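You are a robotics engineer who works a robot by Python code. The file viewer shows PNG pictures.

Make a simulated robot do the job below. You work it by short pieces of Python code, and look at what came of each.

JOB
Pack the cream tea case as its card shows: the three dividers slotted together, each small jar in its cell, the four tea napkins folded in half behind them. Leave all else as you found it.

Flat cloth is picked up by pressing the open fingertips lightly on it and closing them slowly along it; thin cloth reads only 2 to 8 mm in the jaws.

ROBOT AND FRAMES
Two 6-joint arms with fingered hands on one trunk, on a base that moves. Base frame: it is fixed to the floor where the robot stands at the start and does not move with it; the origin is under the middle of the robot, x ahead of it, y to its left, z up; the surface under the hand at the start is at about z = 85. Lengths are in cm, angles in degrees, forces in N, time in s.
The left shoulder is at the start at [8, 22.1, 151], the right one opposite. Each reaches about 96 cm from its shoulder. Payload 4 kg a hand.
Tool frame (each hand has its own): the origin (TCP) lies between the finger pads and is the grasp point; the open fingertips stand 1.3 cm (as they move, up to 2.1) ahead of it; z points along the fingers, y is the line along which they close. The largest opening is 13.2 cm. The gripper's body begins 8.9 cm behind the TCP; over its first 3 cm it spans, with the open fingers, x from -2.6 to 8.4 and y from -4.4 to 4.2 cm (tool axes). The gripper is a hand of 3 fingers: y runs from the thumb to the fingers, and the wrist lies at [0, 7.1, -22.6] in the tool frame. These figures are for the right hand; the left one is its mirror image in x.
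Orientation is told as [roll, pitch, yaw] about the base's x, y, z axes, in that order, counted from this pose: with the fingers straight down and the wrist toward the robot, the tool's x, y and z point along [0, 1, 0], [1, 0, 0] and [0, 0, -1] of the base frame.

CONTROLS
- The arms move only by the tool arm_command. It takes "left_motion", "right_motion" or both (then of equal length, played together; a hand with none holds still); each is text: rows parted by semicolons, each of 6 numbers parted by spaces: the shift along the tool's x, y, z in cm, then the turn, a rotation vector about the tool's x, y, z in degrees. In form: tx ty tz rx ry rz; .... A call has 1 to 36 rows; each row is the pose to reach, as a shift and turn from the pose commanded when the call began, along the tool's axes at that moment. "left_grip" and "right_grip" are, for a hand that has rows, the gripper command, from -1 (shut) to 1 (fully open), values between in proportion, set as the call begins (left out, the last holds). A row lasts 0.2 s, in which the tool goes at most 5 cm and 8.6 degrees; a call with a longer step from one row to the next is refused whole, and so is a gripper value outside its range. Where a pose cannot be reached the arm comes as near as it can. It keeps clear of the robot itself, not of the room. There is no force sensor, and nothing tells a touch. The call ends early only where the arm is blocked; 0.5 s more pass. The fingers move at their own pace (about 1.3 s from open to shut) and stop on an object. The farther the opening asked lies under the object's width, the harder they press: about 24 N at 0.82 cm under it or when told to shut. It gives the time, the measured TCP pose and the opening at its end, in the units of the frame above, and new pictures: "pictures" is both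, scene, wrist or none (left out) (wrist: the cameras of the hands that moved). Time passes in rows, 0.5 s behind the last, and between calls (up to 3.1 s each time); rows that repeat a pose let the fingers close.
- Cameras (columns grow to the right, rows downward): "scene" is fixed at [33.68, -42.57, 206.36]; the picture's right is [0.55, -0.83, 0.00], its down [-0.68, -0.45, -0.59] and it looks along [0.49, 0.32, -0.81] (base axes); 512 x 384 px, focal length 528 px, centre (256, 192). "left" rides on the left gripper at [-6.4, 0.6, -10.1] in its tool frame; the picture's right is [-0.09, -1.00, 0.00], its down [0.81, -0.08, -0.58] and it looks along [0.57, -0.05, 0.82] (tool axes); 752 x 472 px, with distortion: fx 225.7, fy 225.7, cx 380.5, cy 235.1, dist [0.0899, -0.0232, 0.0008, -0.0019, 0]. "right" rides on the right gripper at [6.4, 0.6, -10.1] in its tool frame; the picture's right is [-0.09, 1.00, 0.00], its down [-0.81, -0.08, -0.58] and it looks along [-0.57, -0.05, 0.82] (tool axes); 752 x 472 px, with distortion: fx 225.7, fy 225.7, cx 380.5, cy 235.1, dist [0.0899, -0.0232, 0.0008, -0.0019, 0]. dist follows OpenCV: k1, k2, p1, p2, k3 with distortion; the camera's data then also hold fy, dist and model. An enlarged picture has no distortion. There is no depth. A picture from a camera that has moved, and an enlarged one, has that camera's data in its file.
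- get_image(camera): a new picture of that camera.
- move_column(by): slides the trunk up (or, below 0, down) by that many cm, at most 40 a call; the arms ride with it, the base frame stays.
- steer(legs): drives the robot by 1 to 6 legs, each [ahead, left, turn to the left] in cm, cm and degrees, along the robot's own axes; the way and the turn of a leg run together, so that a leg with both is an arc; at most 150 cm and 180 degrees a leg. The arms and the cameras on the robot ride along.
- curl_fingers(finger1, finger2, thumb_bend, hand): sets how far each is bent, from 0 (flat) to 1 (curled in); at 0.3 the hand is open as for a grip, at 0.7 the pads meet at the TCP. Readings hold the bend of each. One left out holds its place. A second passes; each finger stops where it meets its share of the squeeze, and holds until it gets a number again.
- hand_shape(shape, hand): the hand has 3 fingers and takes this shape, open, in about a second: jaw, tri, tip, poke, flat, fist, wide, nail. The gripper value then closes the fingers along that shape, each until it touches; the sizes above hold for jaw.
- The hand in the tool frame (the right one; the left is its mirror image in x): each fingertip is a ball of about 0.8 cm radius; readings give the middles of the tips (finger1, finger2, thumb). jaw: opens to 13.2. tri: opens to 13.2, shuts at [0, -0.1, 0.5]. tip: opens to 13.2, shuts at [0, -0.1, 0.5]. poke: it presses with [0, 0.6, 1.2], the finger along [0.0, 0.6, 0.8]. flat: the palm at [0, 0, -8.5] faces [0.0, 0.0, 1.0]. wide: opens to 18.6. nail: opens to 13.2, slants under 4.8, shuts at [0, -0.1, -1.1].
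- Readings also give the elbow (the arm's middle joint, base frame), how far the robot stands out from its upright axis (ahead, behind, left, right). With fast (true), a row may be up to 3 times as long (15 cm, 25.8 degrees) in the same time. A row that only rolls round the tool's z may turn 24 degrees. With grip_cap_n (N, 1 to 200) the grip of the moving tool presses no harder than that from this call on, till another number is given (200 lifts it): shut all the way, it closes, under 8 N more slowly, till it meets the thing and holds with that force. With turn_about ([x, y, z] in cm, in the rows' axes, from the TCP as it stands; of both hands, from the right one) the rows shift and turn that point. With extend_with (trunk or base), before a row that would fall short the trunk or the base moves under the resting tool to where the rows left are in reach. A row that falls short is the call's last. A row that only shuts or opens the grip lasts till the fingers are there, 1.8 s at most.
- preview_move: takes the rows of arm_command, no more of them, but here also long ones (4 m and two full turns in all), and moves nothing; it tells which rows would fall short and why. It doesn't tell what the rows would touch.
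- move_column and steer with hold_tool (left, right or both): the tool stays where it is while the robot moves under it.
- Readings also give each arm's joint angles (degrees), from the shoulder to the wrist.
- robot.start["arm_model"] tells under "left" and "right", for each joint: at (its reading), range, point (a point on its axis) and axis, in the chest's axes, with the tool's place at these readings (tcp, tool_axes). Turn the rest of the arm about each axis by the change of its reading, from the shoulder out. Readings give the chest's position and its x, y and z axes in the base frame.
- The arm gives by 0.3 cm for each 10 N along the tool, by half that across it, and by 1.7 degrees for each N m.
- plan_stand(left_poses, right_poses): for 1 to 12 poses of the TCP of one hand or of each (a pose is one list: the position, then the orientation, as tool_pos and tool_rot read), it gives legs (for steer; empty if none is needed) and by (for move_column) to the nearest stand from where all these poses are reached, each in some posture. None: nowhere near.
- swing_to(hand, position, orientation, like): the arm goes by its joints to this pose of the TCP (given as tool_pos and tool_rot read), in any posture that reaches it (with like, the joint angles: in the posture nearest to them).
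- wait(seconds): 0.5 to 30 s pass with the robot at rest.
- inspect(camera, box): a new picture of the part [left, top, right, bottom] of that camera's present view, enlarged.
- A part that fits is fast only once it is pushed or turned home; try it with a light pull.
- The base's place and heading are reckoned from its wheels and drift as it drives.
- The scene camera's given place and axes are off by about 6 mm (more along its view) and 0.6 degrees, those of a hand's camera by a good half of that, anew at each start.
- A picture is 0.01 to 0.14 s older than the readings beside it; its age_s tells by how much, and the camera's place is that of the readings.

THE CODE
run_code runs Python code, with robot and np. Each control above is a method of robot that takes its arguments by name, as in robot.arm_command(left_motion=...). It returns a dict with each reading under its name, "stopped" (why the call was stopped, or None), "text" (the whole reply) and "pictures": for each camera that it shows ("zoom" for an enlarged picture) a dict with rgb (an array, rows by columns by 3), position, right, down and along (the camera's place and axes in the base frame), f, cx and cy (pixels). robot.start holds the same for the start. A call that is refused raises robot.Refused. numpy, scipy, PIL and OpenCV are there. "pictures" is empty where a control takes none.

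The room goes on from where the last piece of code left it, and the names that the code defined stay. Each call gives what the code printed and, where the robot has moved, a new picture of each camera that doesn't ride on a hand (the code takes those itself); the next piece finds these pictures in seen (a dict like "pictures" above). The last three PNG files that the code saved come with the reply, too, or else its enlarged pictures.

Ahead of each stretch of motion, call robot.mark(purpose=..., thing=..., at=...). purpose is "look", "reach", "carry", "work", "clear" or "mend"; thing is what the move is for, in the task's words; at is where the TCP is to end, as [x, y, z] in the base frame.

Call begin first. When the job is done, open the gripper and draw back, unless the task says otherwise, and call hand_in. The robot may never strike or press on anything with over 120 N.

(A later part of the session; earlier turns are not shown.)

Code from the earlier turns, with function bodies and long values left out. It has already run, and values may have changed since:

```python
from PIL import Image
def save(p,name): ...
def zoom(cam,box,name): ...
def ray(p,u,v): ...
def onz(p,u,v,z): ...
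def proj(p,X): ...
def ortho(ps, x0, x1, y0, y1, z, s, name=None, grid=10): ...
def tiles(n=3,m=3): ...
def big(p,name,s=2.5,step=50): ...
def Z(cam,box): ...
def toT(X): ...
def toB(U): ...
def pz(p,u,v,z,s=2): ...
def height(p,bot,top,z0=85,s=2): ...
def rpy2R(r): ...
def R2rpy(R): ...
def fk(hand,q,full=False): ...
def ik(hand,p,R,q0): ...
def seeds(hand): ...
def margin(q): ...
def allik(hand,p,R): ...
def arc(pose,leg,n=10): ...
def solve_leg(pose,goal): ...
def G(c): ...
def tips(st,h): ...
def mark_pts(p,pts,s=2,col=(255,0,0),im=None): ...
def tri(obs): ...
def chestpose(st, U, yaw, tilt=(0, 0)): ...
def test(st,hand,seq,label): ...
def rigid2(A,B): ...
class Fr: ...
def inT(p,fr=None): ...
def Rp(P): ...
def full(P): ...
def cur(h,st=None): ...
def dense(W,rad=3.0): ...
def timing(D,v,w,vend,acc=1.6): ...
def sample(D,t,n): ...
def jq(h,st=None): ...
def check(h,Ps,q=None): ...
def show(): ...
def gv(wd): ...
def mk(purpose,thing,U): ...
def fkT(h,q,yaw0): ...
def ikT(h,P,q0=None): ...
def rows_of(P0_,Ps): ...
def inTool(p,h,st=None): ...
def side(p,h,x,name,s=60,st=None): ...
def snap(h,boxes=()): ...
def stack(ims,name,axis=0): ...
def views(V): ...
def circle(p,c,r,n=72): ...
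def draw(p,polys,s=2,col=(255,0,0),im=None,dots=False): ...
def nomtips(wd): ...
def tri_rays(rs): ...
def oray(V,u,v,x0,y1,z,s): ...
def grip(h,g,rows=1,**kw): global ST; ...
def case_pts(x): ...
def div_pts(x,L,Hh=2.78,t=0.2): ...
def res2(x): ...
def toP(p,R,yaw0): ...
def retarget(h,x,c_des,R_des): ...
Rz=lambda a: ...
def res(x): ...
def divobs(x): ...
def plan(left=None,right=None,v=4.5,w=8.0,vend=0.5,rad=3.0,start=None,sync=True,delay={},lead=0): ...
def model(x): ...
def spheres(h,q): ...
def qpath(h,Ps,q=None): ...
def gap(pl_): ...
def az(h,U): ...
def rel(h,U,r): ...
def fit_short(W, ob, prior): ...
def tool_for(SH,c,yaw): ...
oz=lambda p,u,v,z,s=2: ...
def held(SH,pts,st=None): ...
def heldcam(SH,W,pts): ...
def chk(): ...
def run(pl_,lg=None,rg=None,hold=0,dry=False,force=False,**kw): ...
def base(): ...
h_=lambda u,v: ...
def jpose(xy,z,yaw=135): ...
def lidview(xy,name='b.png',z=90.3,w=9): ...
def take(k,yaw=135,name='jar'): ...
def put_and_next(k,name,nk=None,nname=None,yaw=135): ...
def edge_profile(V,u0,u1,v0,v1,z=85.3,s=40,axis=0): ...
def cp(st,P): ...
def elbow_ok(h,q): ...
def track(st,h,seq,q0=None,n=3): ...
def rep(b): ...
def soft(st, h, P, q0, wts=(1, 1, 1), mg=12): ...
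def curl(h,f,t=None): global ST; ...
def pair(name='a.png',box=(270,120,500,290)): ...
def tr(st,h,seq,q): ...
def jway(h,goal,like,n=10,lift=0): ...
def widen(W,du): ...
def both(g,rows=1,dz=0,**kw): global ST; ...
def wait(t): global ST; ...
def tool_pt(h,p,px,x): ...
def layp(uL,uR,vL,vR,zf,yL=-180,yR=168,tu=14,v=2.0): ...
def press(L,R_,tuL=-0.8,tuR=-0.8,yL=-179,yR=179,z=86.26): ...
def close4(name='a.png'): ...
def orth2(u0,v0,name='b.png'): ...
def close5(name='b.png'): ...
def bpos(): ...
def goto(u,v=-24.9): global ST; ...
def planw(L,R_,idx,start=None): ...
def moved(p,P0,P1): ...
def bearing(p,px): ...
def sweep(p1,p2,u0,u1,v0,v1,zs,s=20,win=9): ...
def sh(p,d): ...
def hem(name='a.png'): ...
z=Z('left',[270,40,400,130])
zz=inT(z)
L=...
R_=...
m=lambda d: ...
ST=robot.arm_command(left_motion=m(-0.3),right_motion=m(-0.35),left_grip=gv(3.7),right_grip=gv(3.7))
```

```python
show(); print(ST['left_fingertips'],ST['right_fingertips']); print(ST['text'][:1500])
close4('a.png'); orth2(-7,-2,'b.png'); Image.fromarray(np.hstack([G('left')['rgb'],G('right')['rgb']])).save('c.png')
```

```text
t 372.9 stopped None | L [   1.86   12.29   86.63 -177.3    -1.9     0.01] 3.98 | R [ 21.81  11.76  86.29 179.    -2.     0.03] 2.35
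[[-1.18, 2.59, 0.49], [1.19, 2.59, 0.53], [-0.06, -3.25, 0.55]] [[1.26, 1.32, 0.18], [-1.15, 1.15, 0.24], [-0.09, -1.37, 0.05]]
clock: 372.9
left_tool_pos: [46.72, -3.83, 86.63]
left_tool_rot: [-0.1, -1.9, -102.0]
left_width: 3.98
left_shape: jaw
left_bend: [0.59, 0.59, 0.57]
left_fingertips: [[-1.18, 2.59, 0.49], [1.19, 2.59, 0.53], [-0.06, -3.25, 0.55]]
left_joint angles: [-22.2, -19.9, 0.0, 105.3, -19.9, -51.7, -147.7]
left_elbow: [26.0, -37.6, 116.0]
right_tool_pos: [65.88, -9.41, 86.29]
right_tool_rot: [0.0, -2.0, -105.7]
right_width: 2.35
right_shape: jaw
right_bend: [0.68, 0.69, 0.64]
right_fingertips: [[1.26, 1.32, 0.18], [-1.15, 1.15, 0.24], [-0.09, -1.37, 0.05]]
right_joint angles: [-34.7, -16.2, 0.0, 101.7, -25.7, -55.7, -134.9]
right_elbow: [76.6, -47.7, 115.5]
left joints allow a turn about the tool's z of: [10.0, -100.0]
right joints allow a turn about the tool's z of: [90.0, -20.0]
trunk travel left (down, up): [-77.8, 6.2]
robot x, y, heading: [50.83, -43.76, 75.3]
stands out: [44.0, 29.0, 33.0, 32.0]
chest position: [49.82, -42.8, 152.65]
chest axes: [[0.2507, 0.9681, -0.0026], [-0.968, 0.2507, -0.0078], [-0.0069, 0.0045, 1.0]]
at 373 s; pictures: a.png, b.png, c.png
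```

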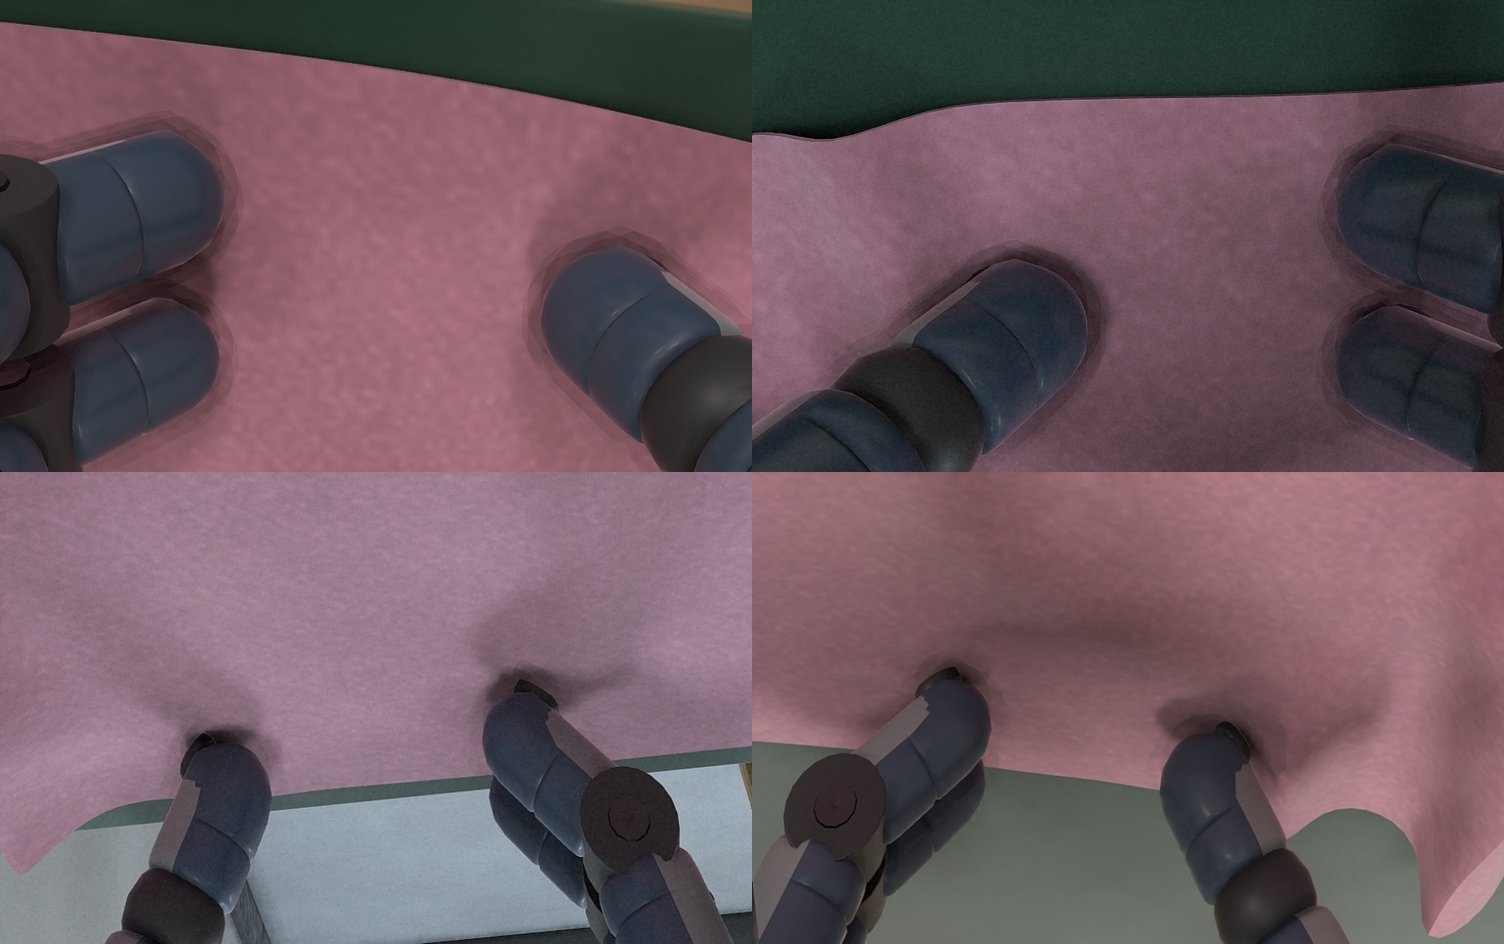

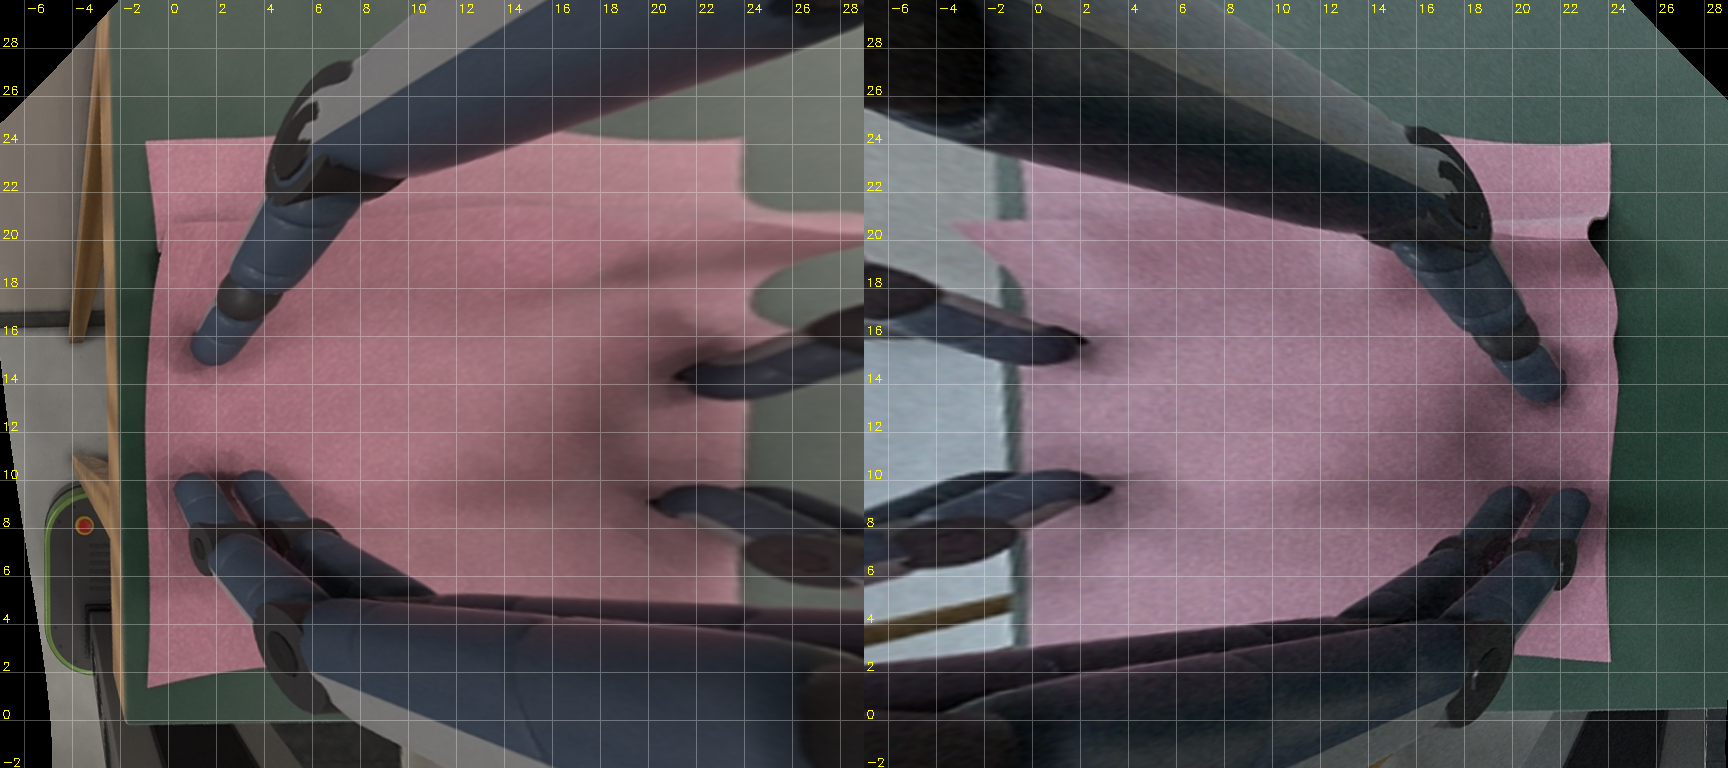

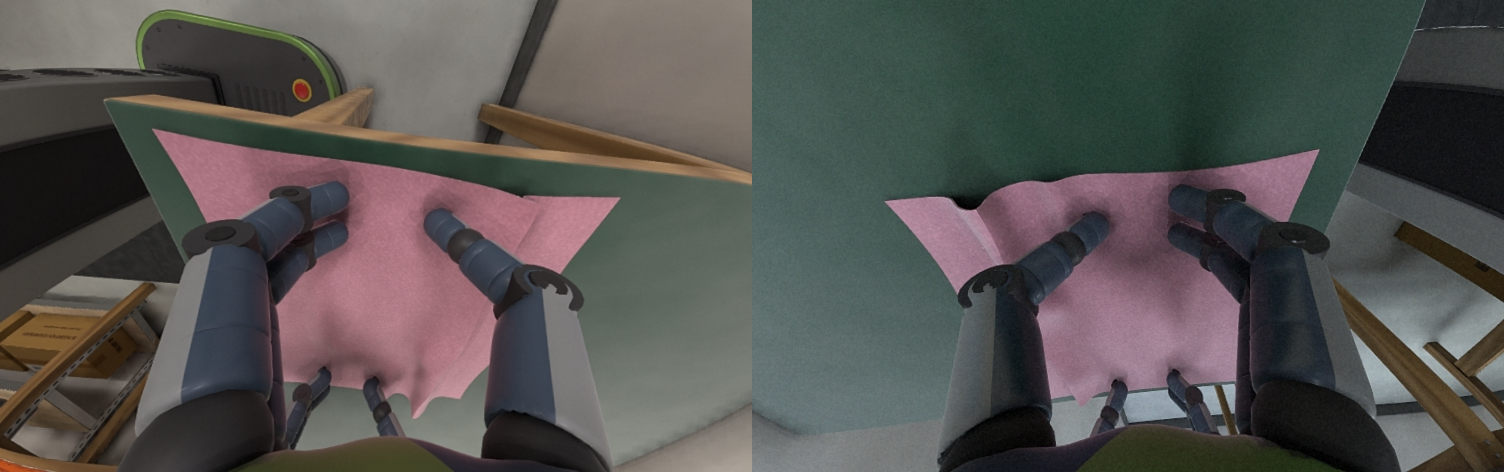

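```python
cl,cr=cur('left'),cur('right')
mk('mend','pink tea napkin',[1.9,13.0,86.2])
p=plan(left=[[cl[0],cl[1]+0.1,87.7,-178,-1,0],[1.9,13.0,87.7,-179,0.4,0],[1.9,13.0,86.2,-179,0.4,0]],
       right=[[cr[0],cr[1]+0.1,87.7,179,-1,0],[21.8,13.25,87.7,179,0.4,0],[21.8,13.25,86.2,179,0.4,0]],v=1.2,vend=0.25,rad=0.5)
print(len(p['left'][1]))
run(p,lg=gv(3.5),rg=gv(3.5)); print(ST['left_fingertips'],ST['right_fingertips'])
close4('a.png'); orth2(-7,-2,'b.png')
```

```text
4
t 374.8 stopped None | L [   1.94   12.98   86.42 -178.8    -0.1    -0.  ] 3.56 | R [ 21.85  13.25  86.48 178.9    0.1   -0.  ] 3.54
[[-1.2, 2.49, 0.5], [1.22, 2.48, 0.53], [-0.02, -2.46, 0.23]] [[1.23, 2.64, 0.51], [-1.24, 2.63, 0.52], [-0.02, -2.56, 0.39]]
at 375 s; pictures: scene, a.png, b.png
```

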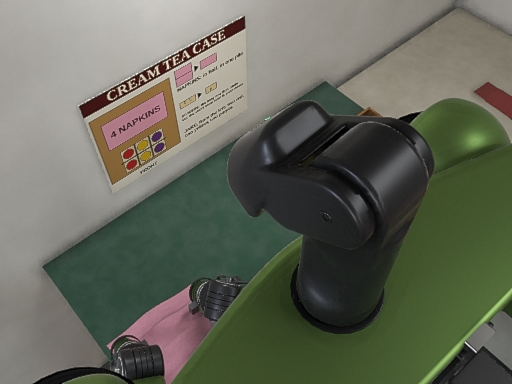

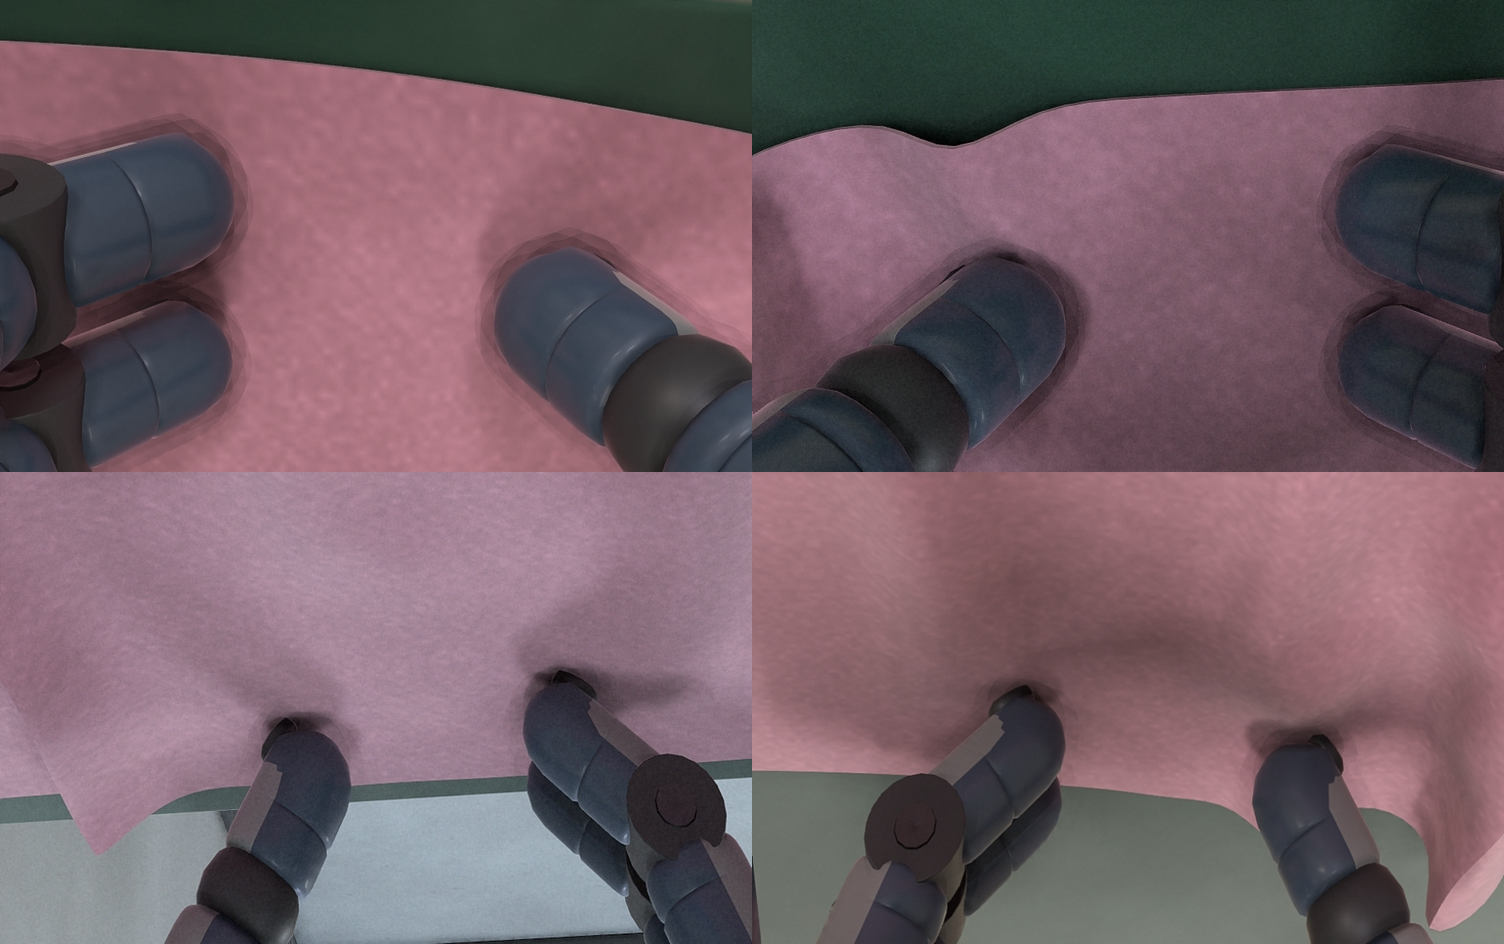

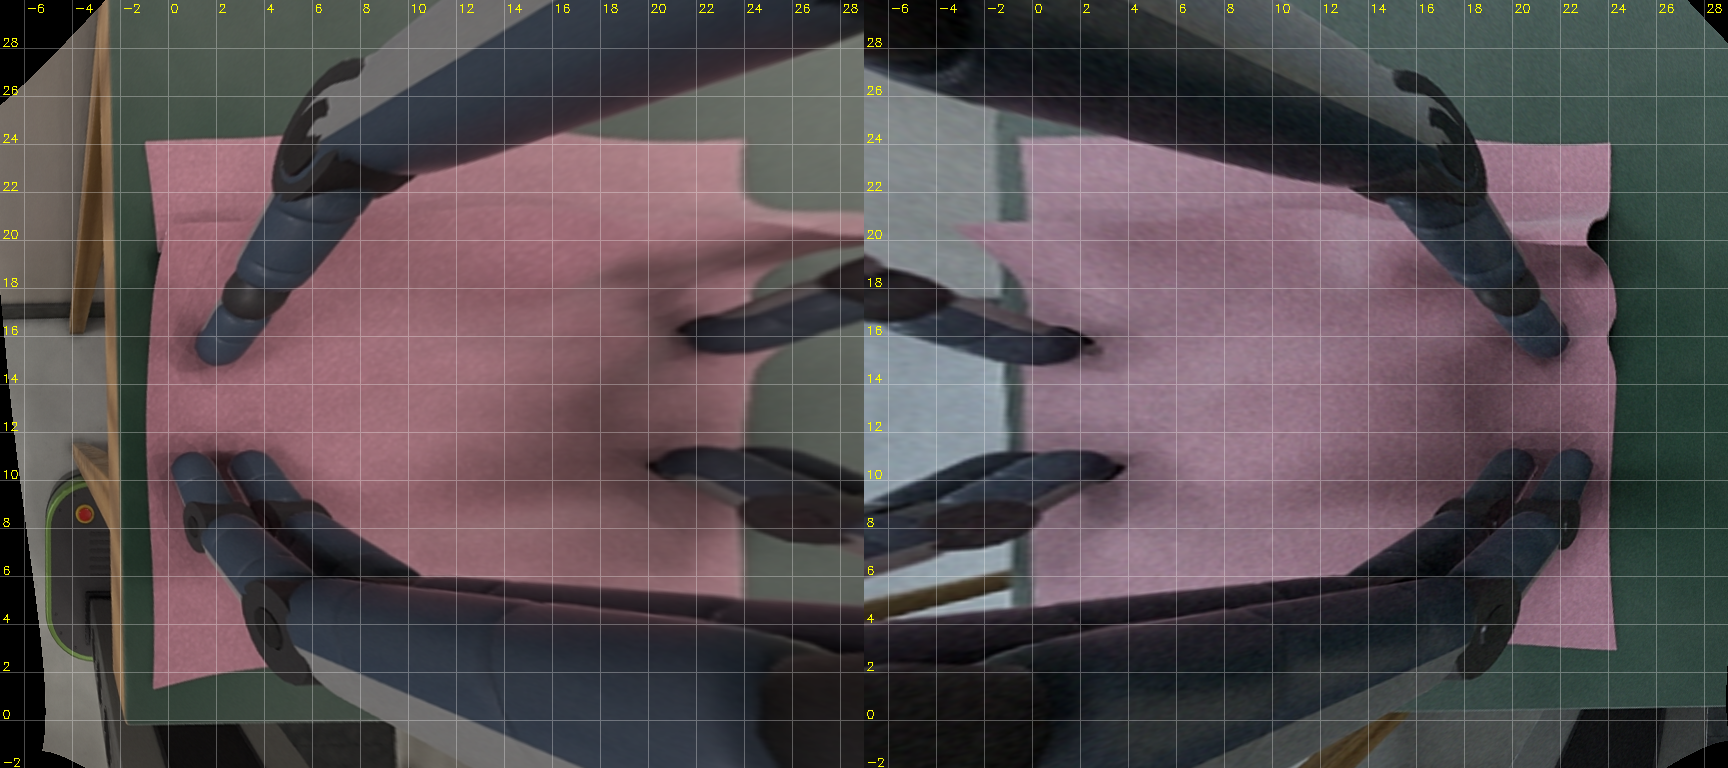

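```python
mk('reach','pink tea napkin',[1.9,13.0,86.2])
both(gv(1.6),rows=3,grip_cap_n=24)
close4('a.png'); orth2(-7,-2,'b.png')
```

```text
t 376.1 stopped None | L [   1.88   12.92   85.96 -178.8    -0.4    -0.11] 1.84 | R [ 21.76  13.33  86.26 178.9    0.     0.1 ] 1.38
[[-1.25, 0.89, -0.03], [1.15, 0.93, -0.04], [0.06, -0.17, -0.51]] [[1.21, 0.69, 0.14], [-1.16, 0.42, 0.03], [0.03, -0.23, -0.33]]
at 377 s; pictures: scene, a.png, b.png
```

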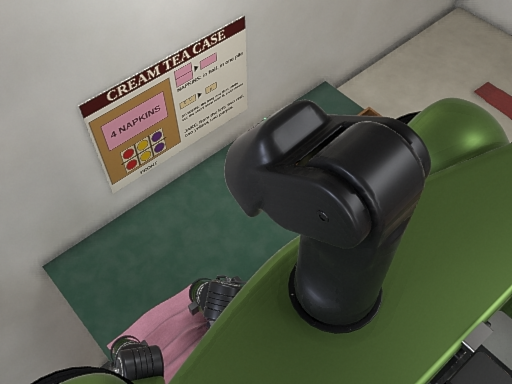

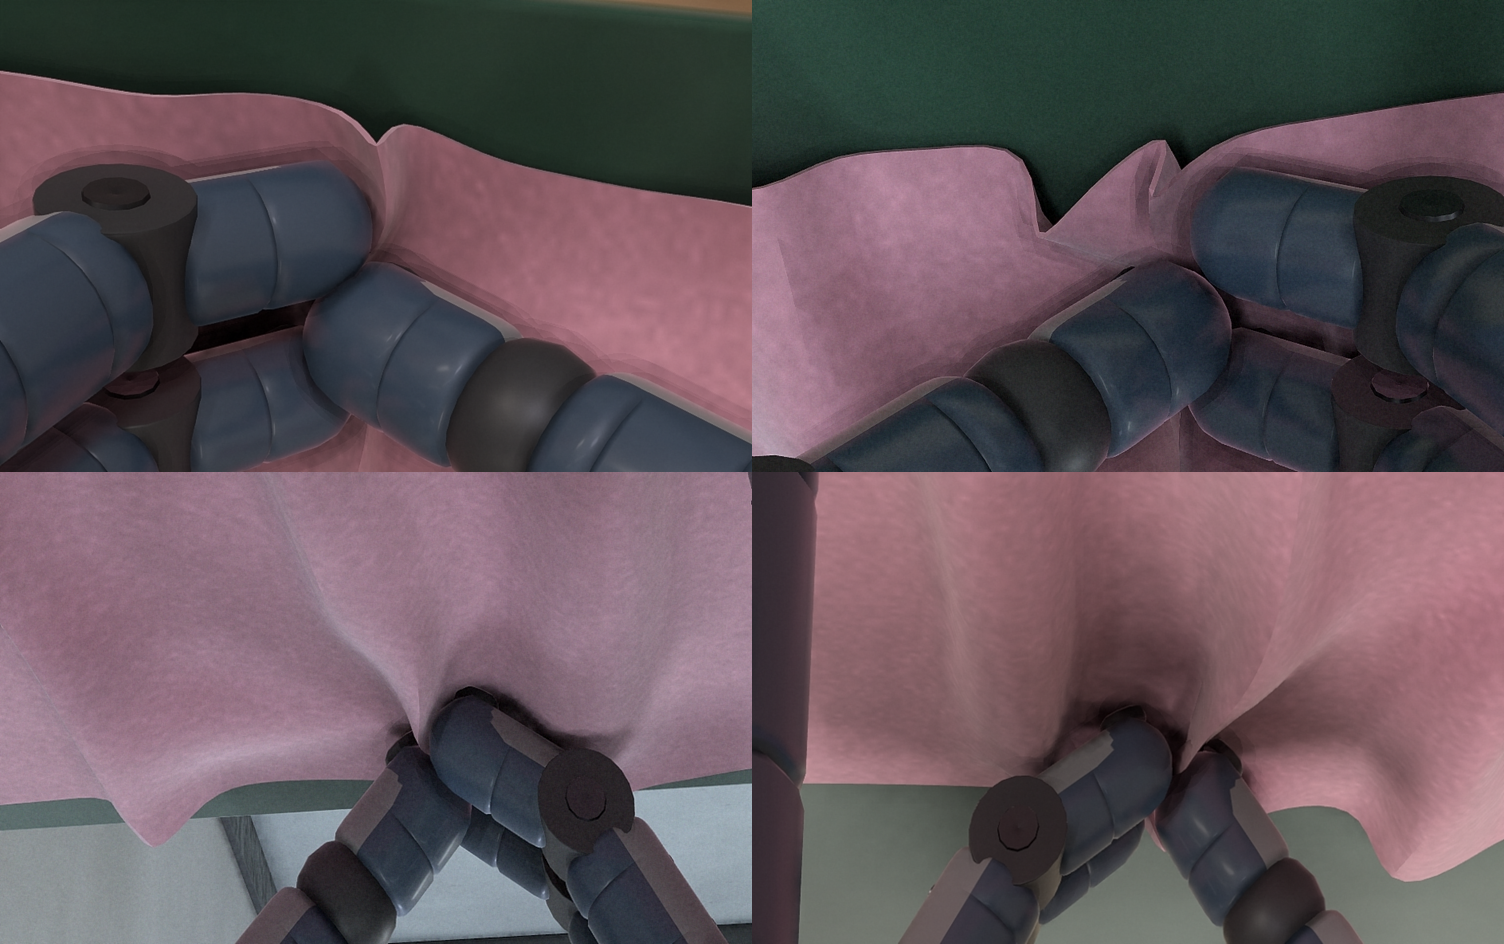

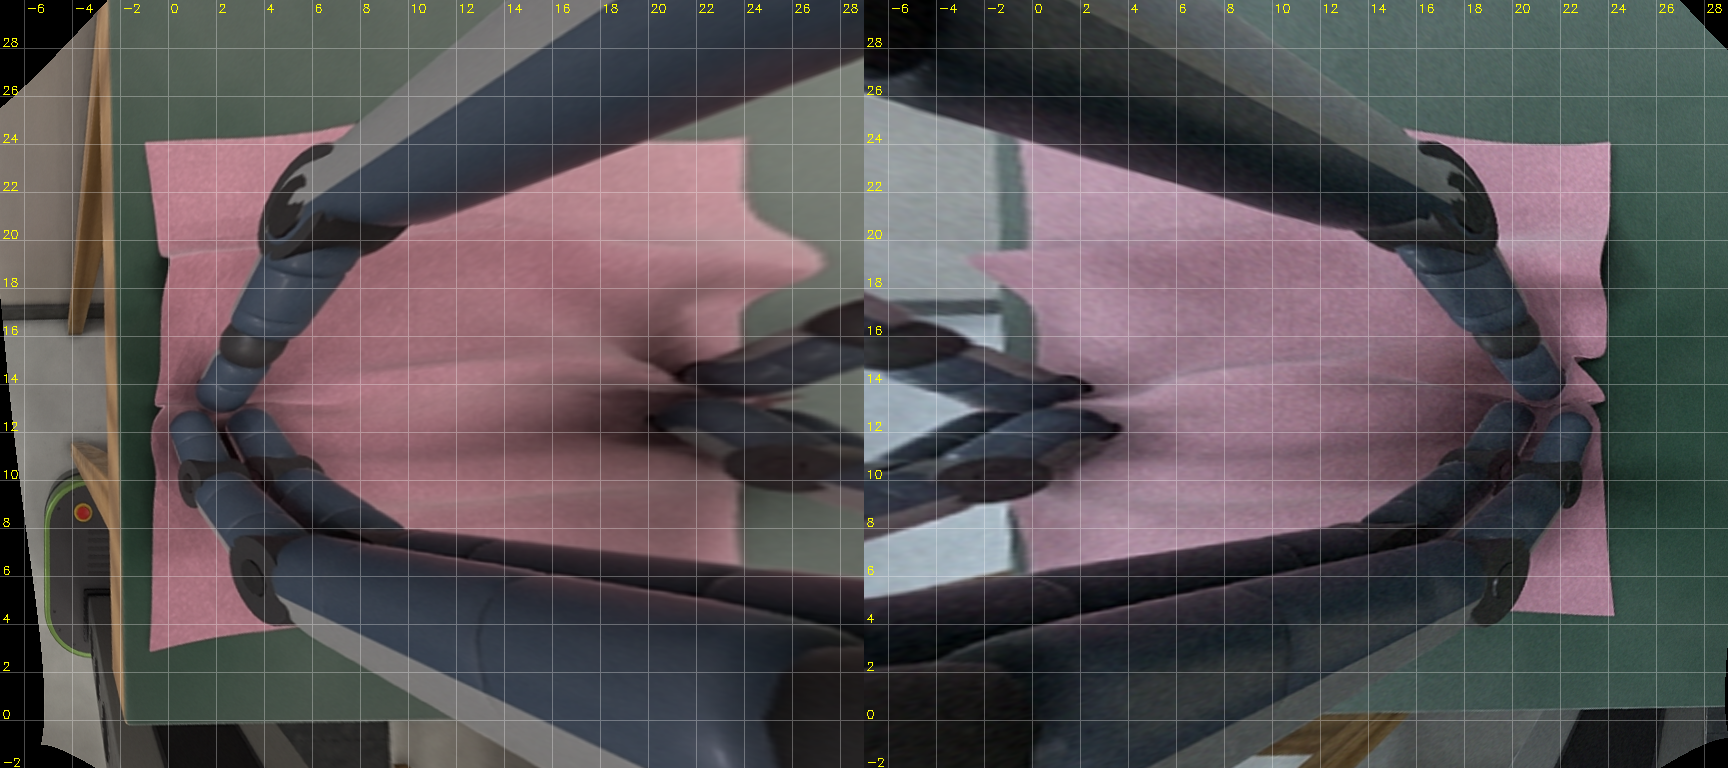

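```python
zz=close5('b.png')
z1=Z('right',[320,160,400,225]); z2=Z('left',[320,340,400,405]); stack([z1,z2],'a.png',1)
Image.fromarray(np.hstack([G('left')['rgb'],G('right')['rgb']])).save('c.png')
```

```text
at 377 s; pictures: b.png, a.png, c.png
```

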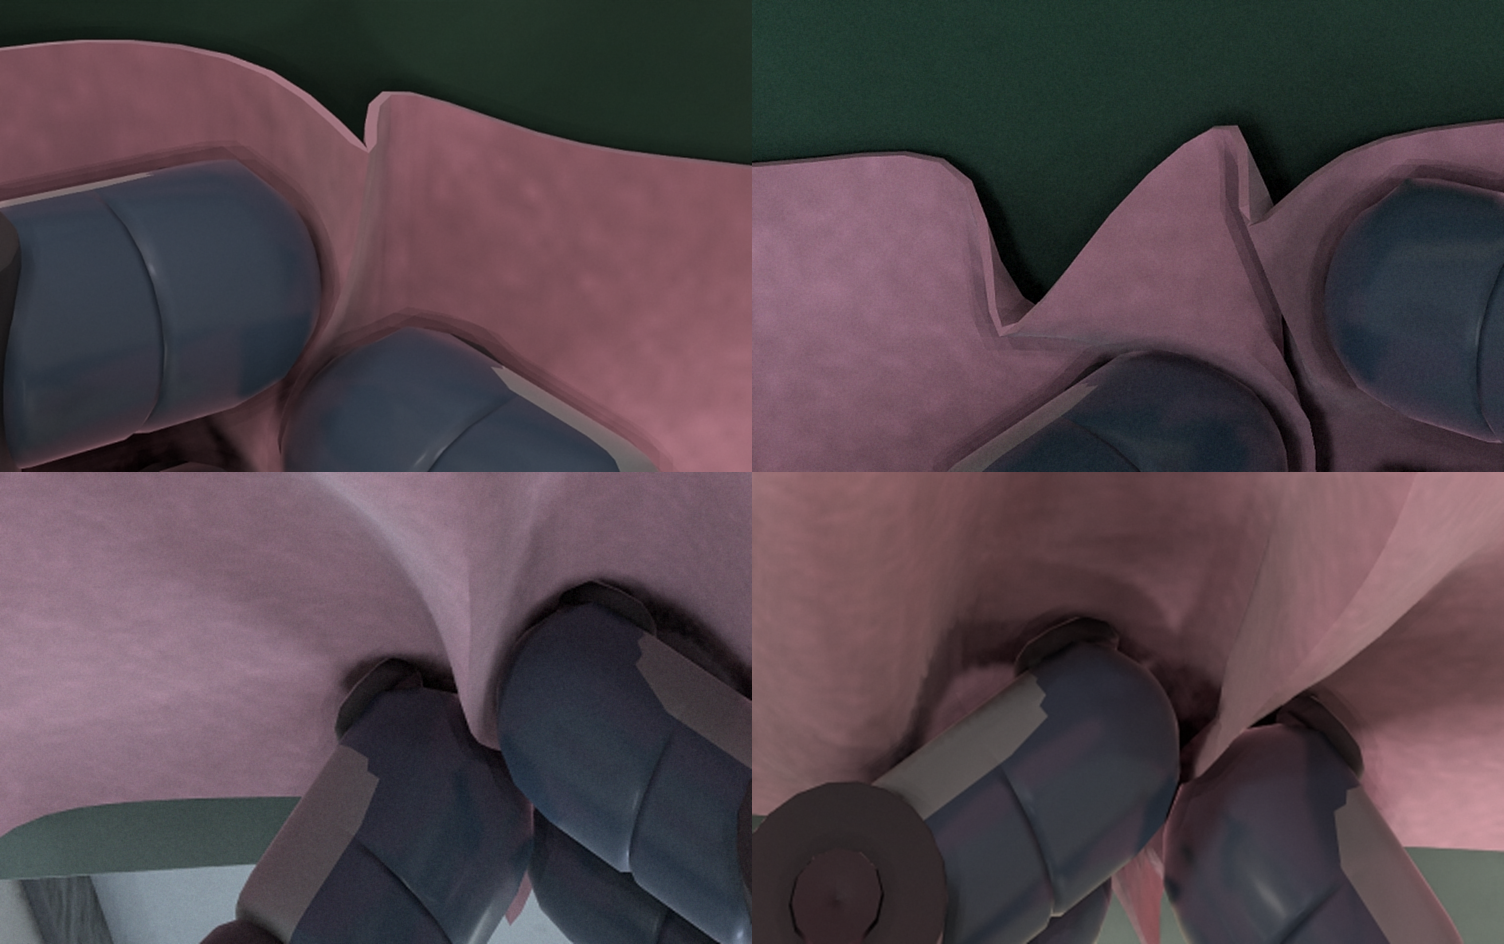

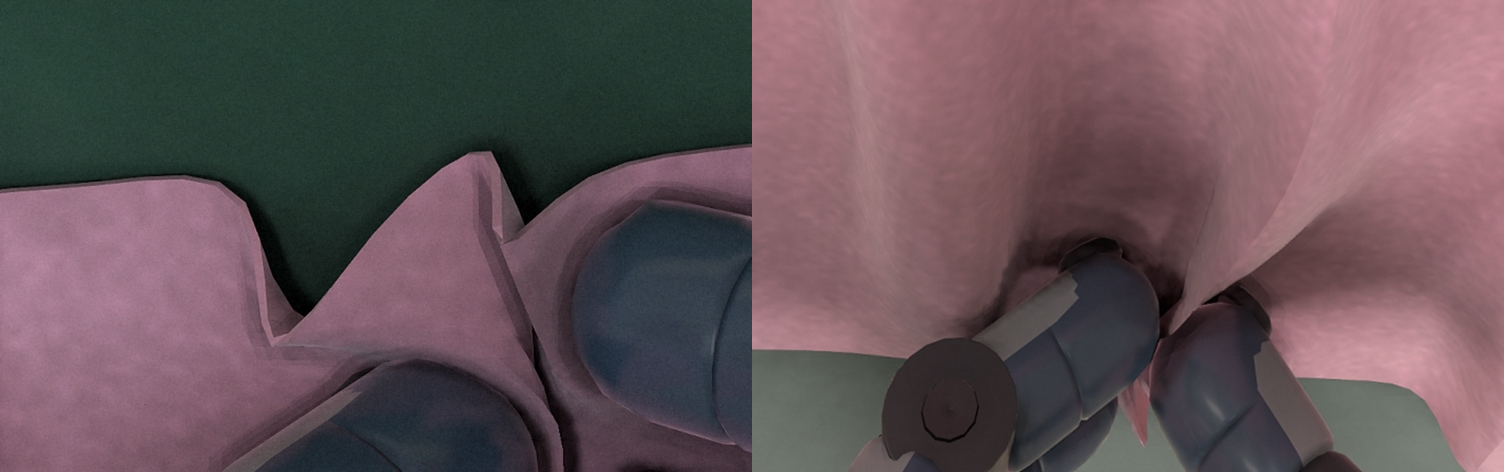

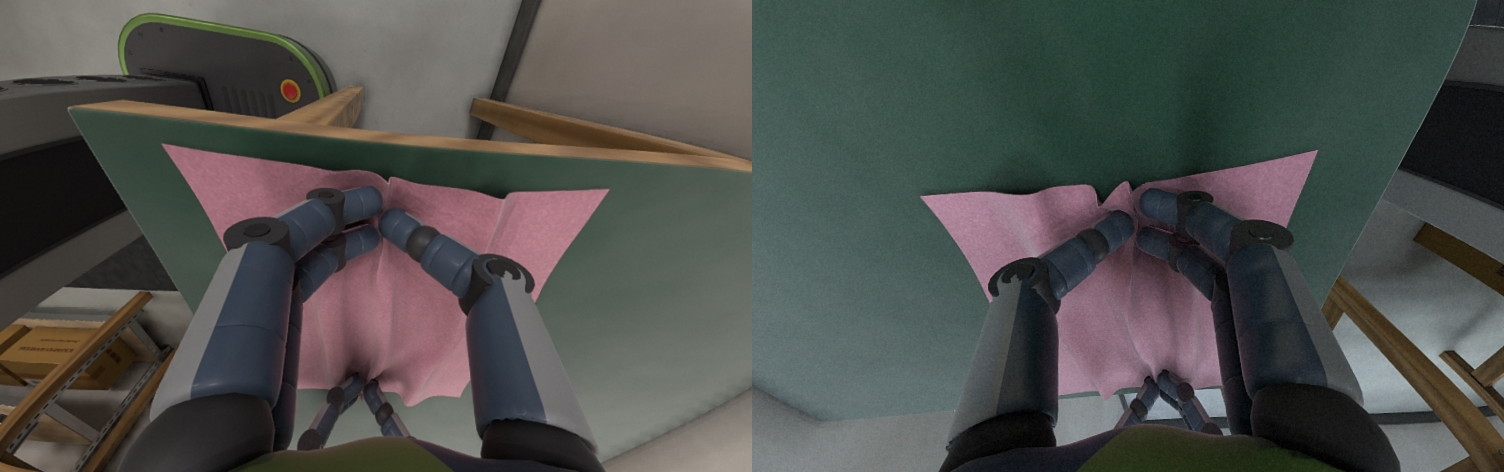

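```python
both(-1,rows=3,grip_cap_n=24)
close4('c.png')
cl,cr=cur('left'),cur('right')
mk('carry','pink tea napkin',[cl[0],cl[1],89.5])
p=planw([[cl[0]+0.1,cl[1],87.0,-178.8,0,0],[cl[0]+0.2,cl[1],89.5,-179,0,0]],[[cr[0]-0.1,cr[1],87.0,179,0,0],[cr[0]-0.2,cr[1],89.5,179,0,0]],[2,5])
run(p); print(ST['left_fingertips'],ST['right_fingertips'])
close4('a.png'); Image.fromarray(np.hstack([G('left')['rgb'],G('right')['rgb']])).save('b.png')
```

```text
t 378.1 stopped None | L [   1.88   12.88   86.19 -178.8    -0.1    -0.1 ] 0.64 | R [ 21.8   13.18  86.29 178.9    0.     0.1 ] 0.55
[[-1.13, 0.69, 0.17], [1.13, 0.68, 0.33], [0.01, -0.25, 0.01]] [[1.21, 0.78, 0.3], [-1.19, 0.29, 0.29], [0.0, -0.44, 0.13]]
t 379.7 stopped None | L [   2.06   12.91   89.21 -178.8     0.2     0.2 ] 0.6 | R [ 21.61  13.27  89.46 179.     0.     0.1 ] 0.53
[[-1.21, 0.56, 0.34], [1.18, 0.68, 0.27], [0.01, -0.25, 0.01]] [[1.22, 0.79, 0.3], [-1.19, 0.29, 0.29], [0.02, -0.48, -0.05]]
at 380 s; pictures: scene, c.png, a.png, b.png
```

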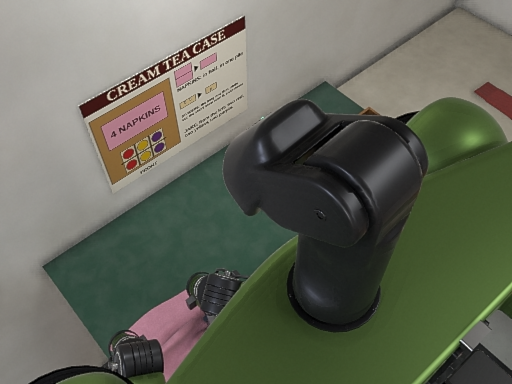

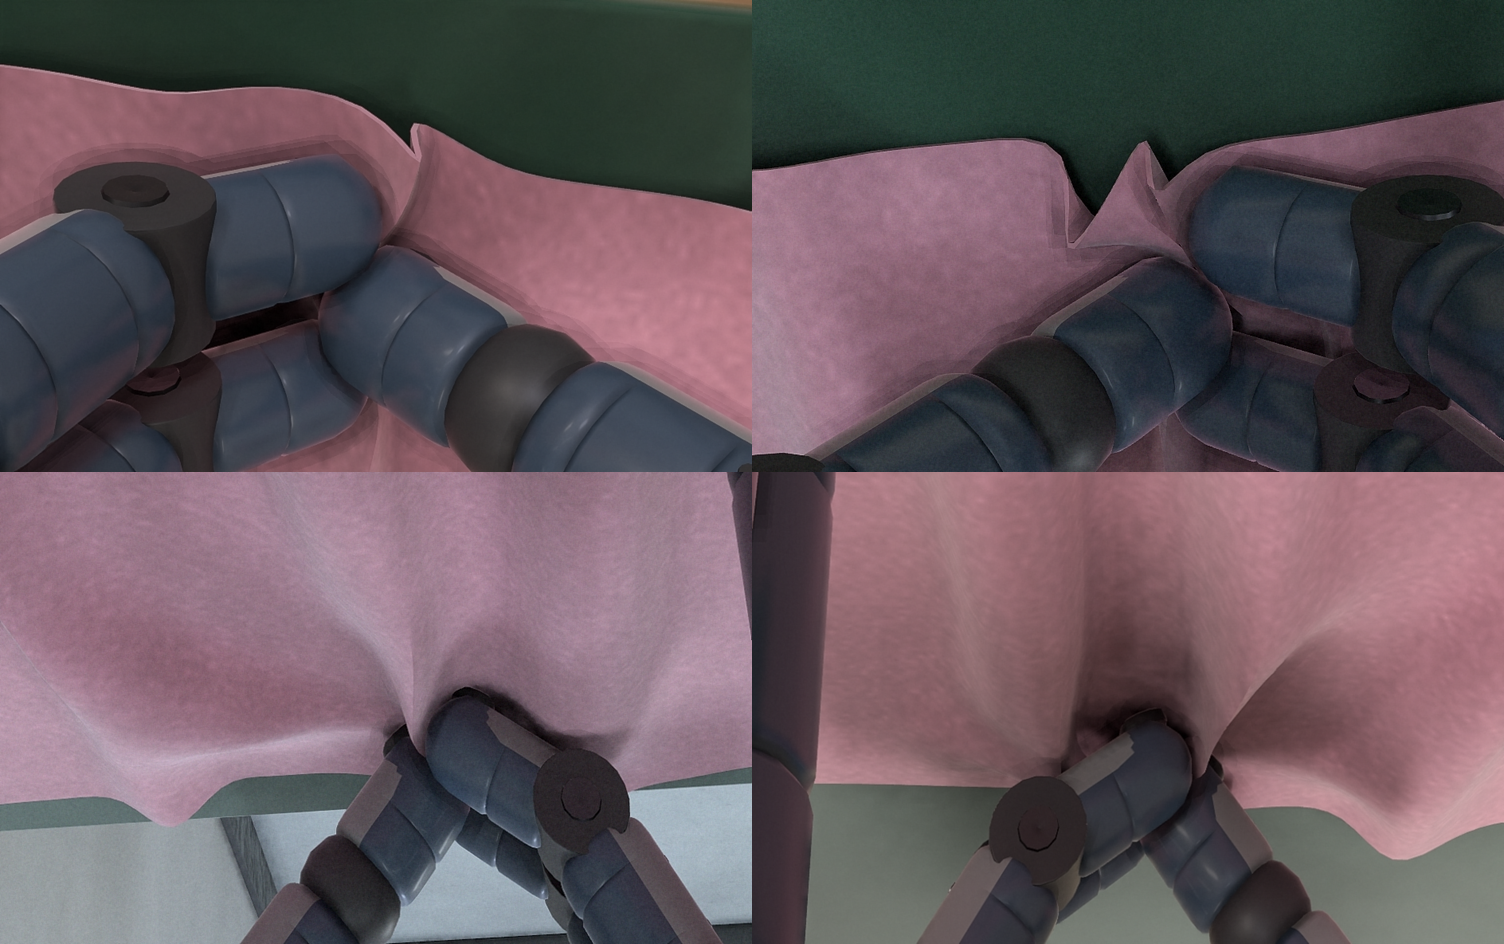

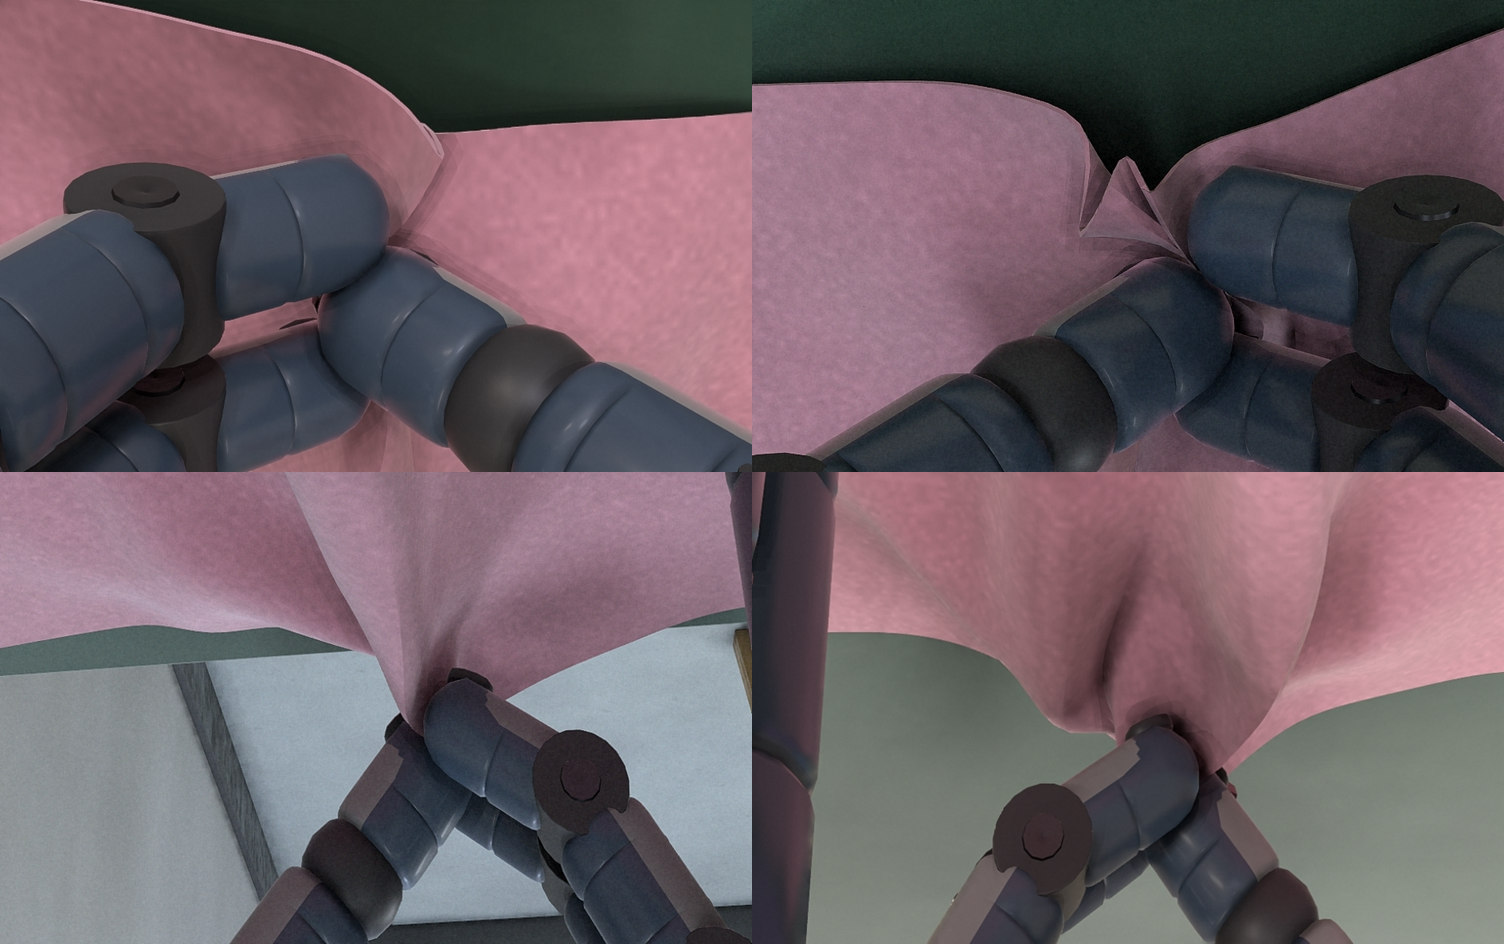

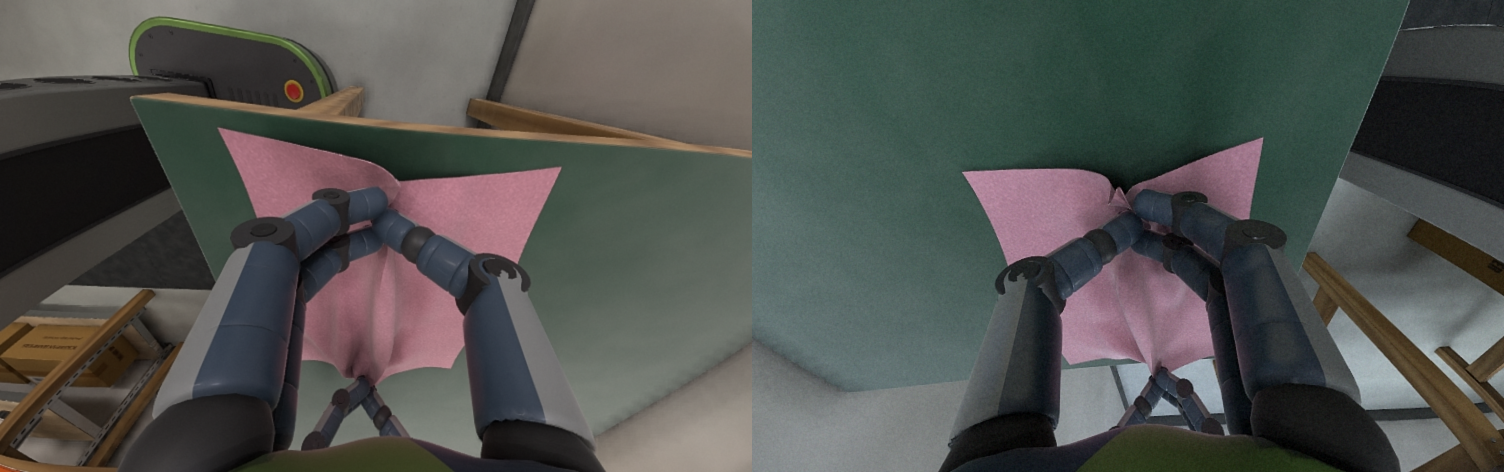

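```python
cl,cr=cur('left'),cur('right'); sp=19.5
L=[[cl[0]+0.3,13.6,96,-179,0,0],[5.5,19,102.5,-179.5,0,0],[16.8,39.3,103.3,-180,0,0]]
R_=[[cl[0]+0.3+sp,13.8,96,178,0,0],[5.5+sp,19,102.5,176,0,0],[16.8+sp,39.3,103.3,170,0,0]]
p=plan(left=L,right=R_,v=2.8,vend=0.4,rad=4)
print(len(p['left'][1]), np.round(np.linalg.norm(p['left'][1][:,:3]-p['right'][1][:,:3],axis=1),2))
print(check('left',p['left'][1]),check('right',p['right'][1]),gap(p))
print(robot.preview_move(**{h+'_motion':rows_of(s,Ps[:36]) for h,(s,Ps) in p.items()})['text'][:600])
```

```text
16 [19.54 19.53 19.54 19.57 19.58 19.6  19.61 19.6  19.58 19.57 19.56 19.55 19.54 19.52 19.51 19.5 ]
{'margin': np.float64(14.8), 'err': np.float64(0.0), 'jump': 6, 'q': array([ -26.,   28.,   76.,  -18.,  -68., -153.])} {'margin': np.float64(4.6), 'err': np.float64(0.0), 'jump': 4, 'q': array([  -2.,   19.,   90.,   -8.,  -69., -167.])} [8.2 8.2 8.2 8.1 8.1 8.  8.  7.9 7.8 7.7 7.6 7.5 7.4 7.4 7.3 7.3]
every row is in reach
left fingertips at the last pose, as now bent (base frame): [[66.9, 18.1, 102.9], [69.2, 17.5, 102.9], [68.3, 18.7, 103.2]]
right fingertips at the last pose, as now bent (base frame): [[87.6, 12.4, 103.1], [85.5, 13.8, 103.1], [87.0, 14.0, 103.4]]
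at 380 s; pictures: scene
```

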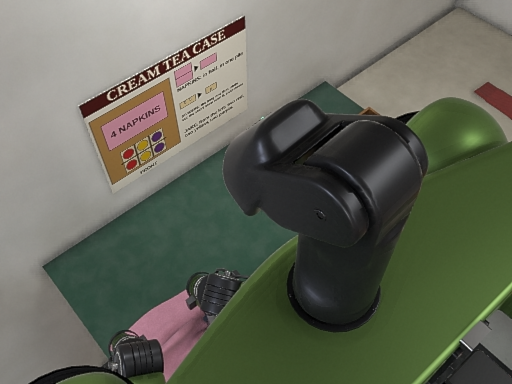

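```python
mk('carry','pink tea napkin',[16.8,39.3,103.3])
run(p); print(ST['left_fingertips'],ST['right_fingertips'])
A,B=pair('a.png',box=(270,110,500,330)); h1,h2=hem('b.png')
```

```text
t 383.8 stopped None | L [  16.99   39.29  103.26 -180.3    -0.3     0.1 ] 0.57 | R [ 36.13  39.3  103.38 170.4    0.33  -0.46] 0.53
[[-1.21, 0.56, 0.34], [1.16, 0.53, 0.23], [0.01, -0.25, 0.01]] [[1.22, 0.79, 0.3], [-1.19, 0.29, 0.29], [0.02, -0.48, -0.05]]
at 384 s; pictures: scene, a.png, b.png
```

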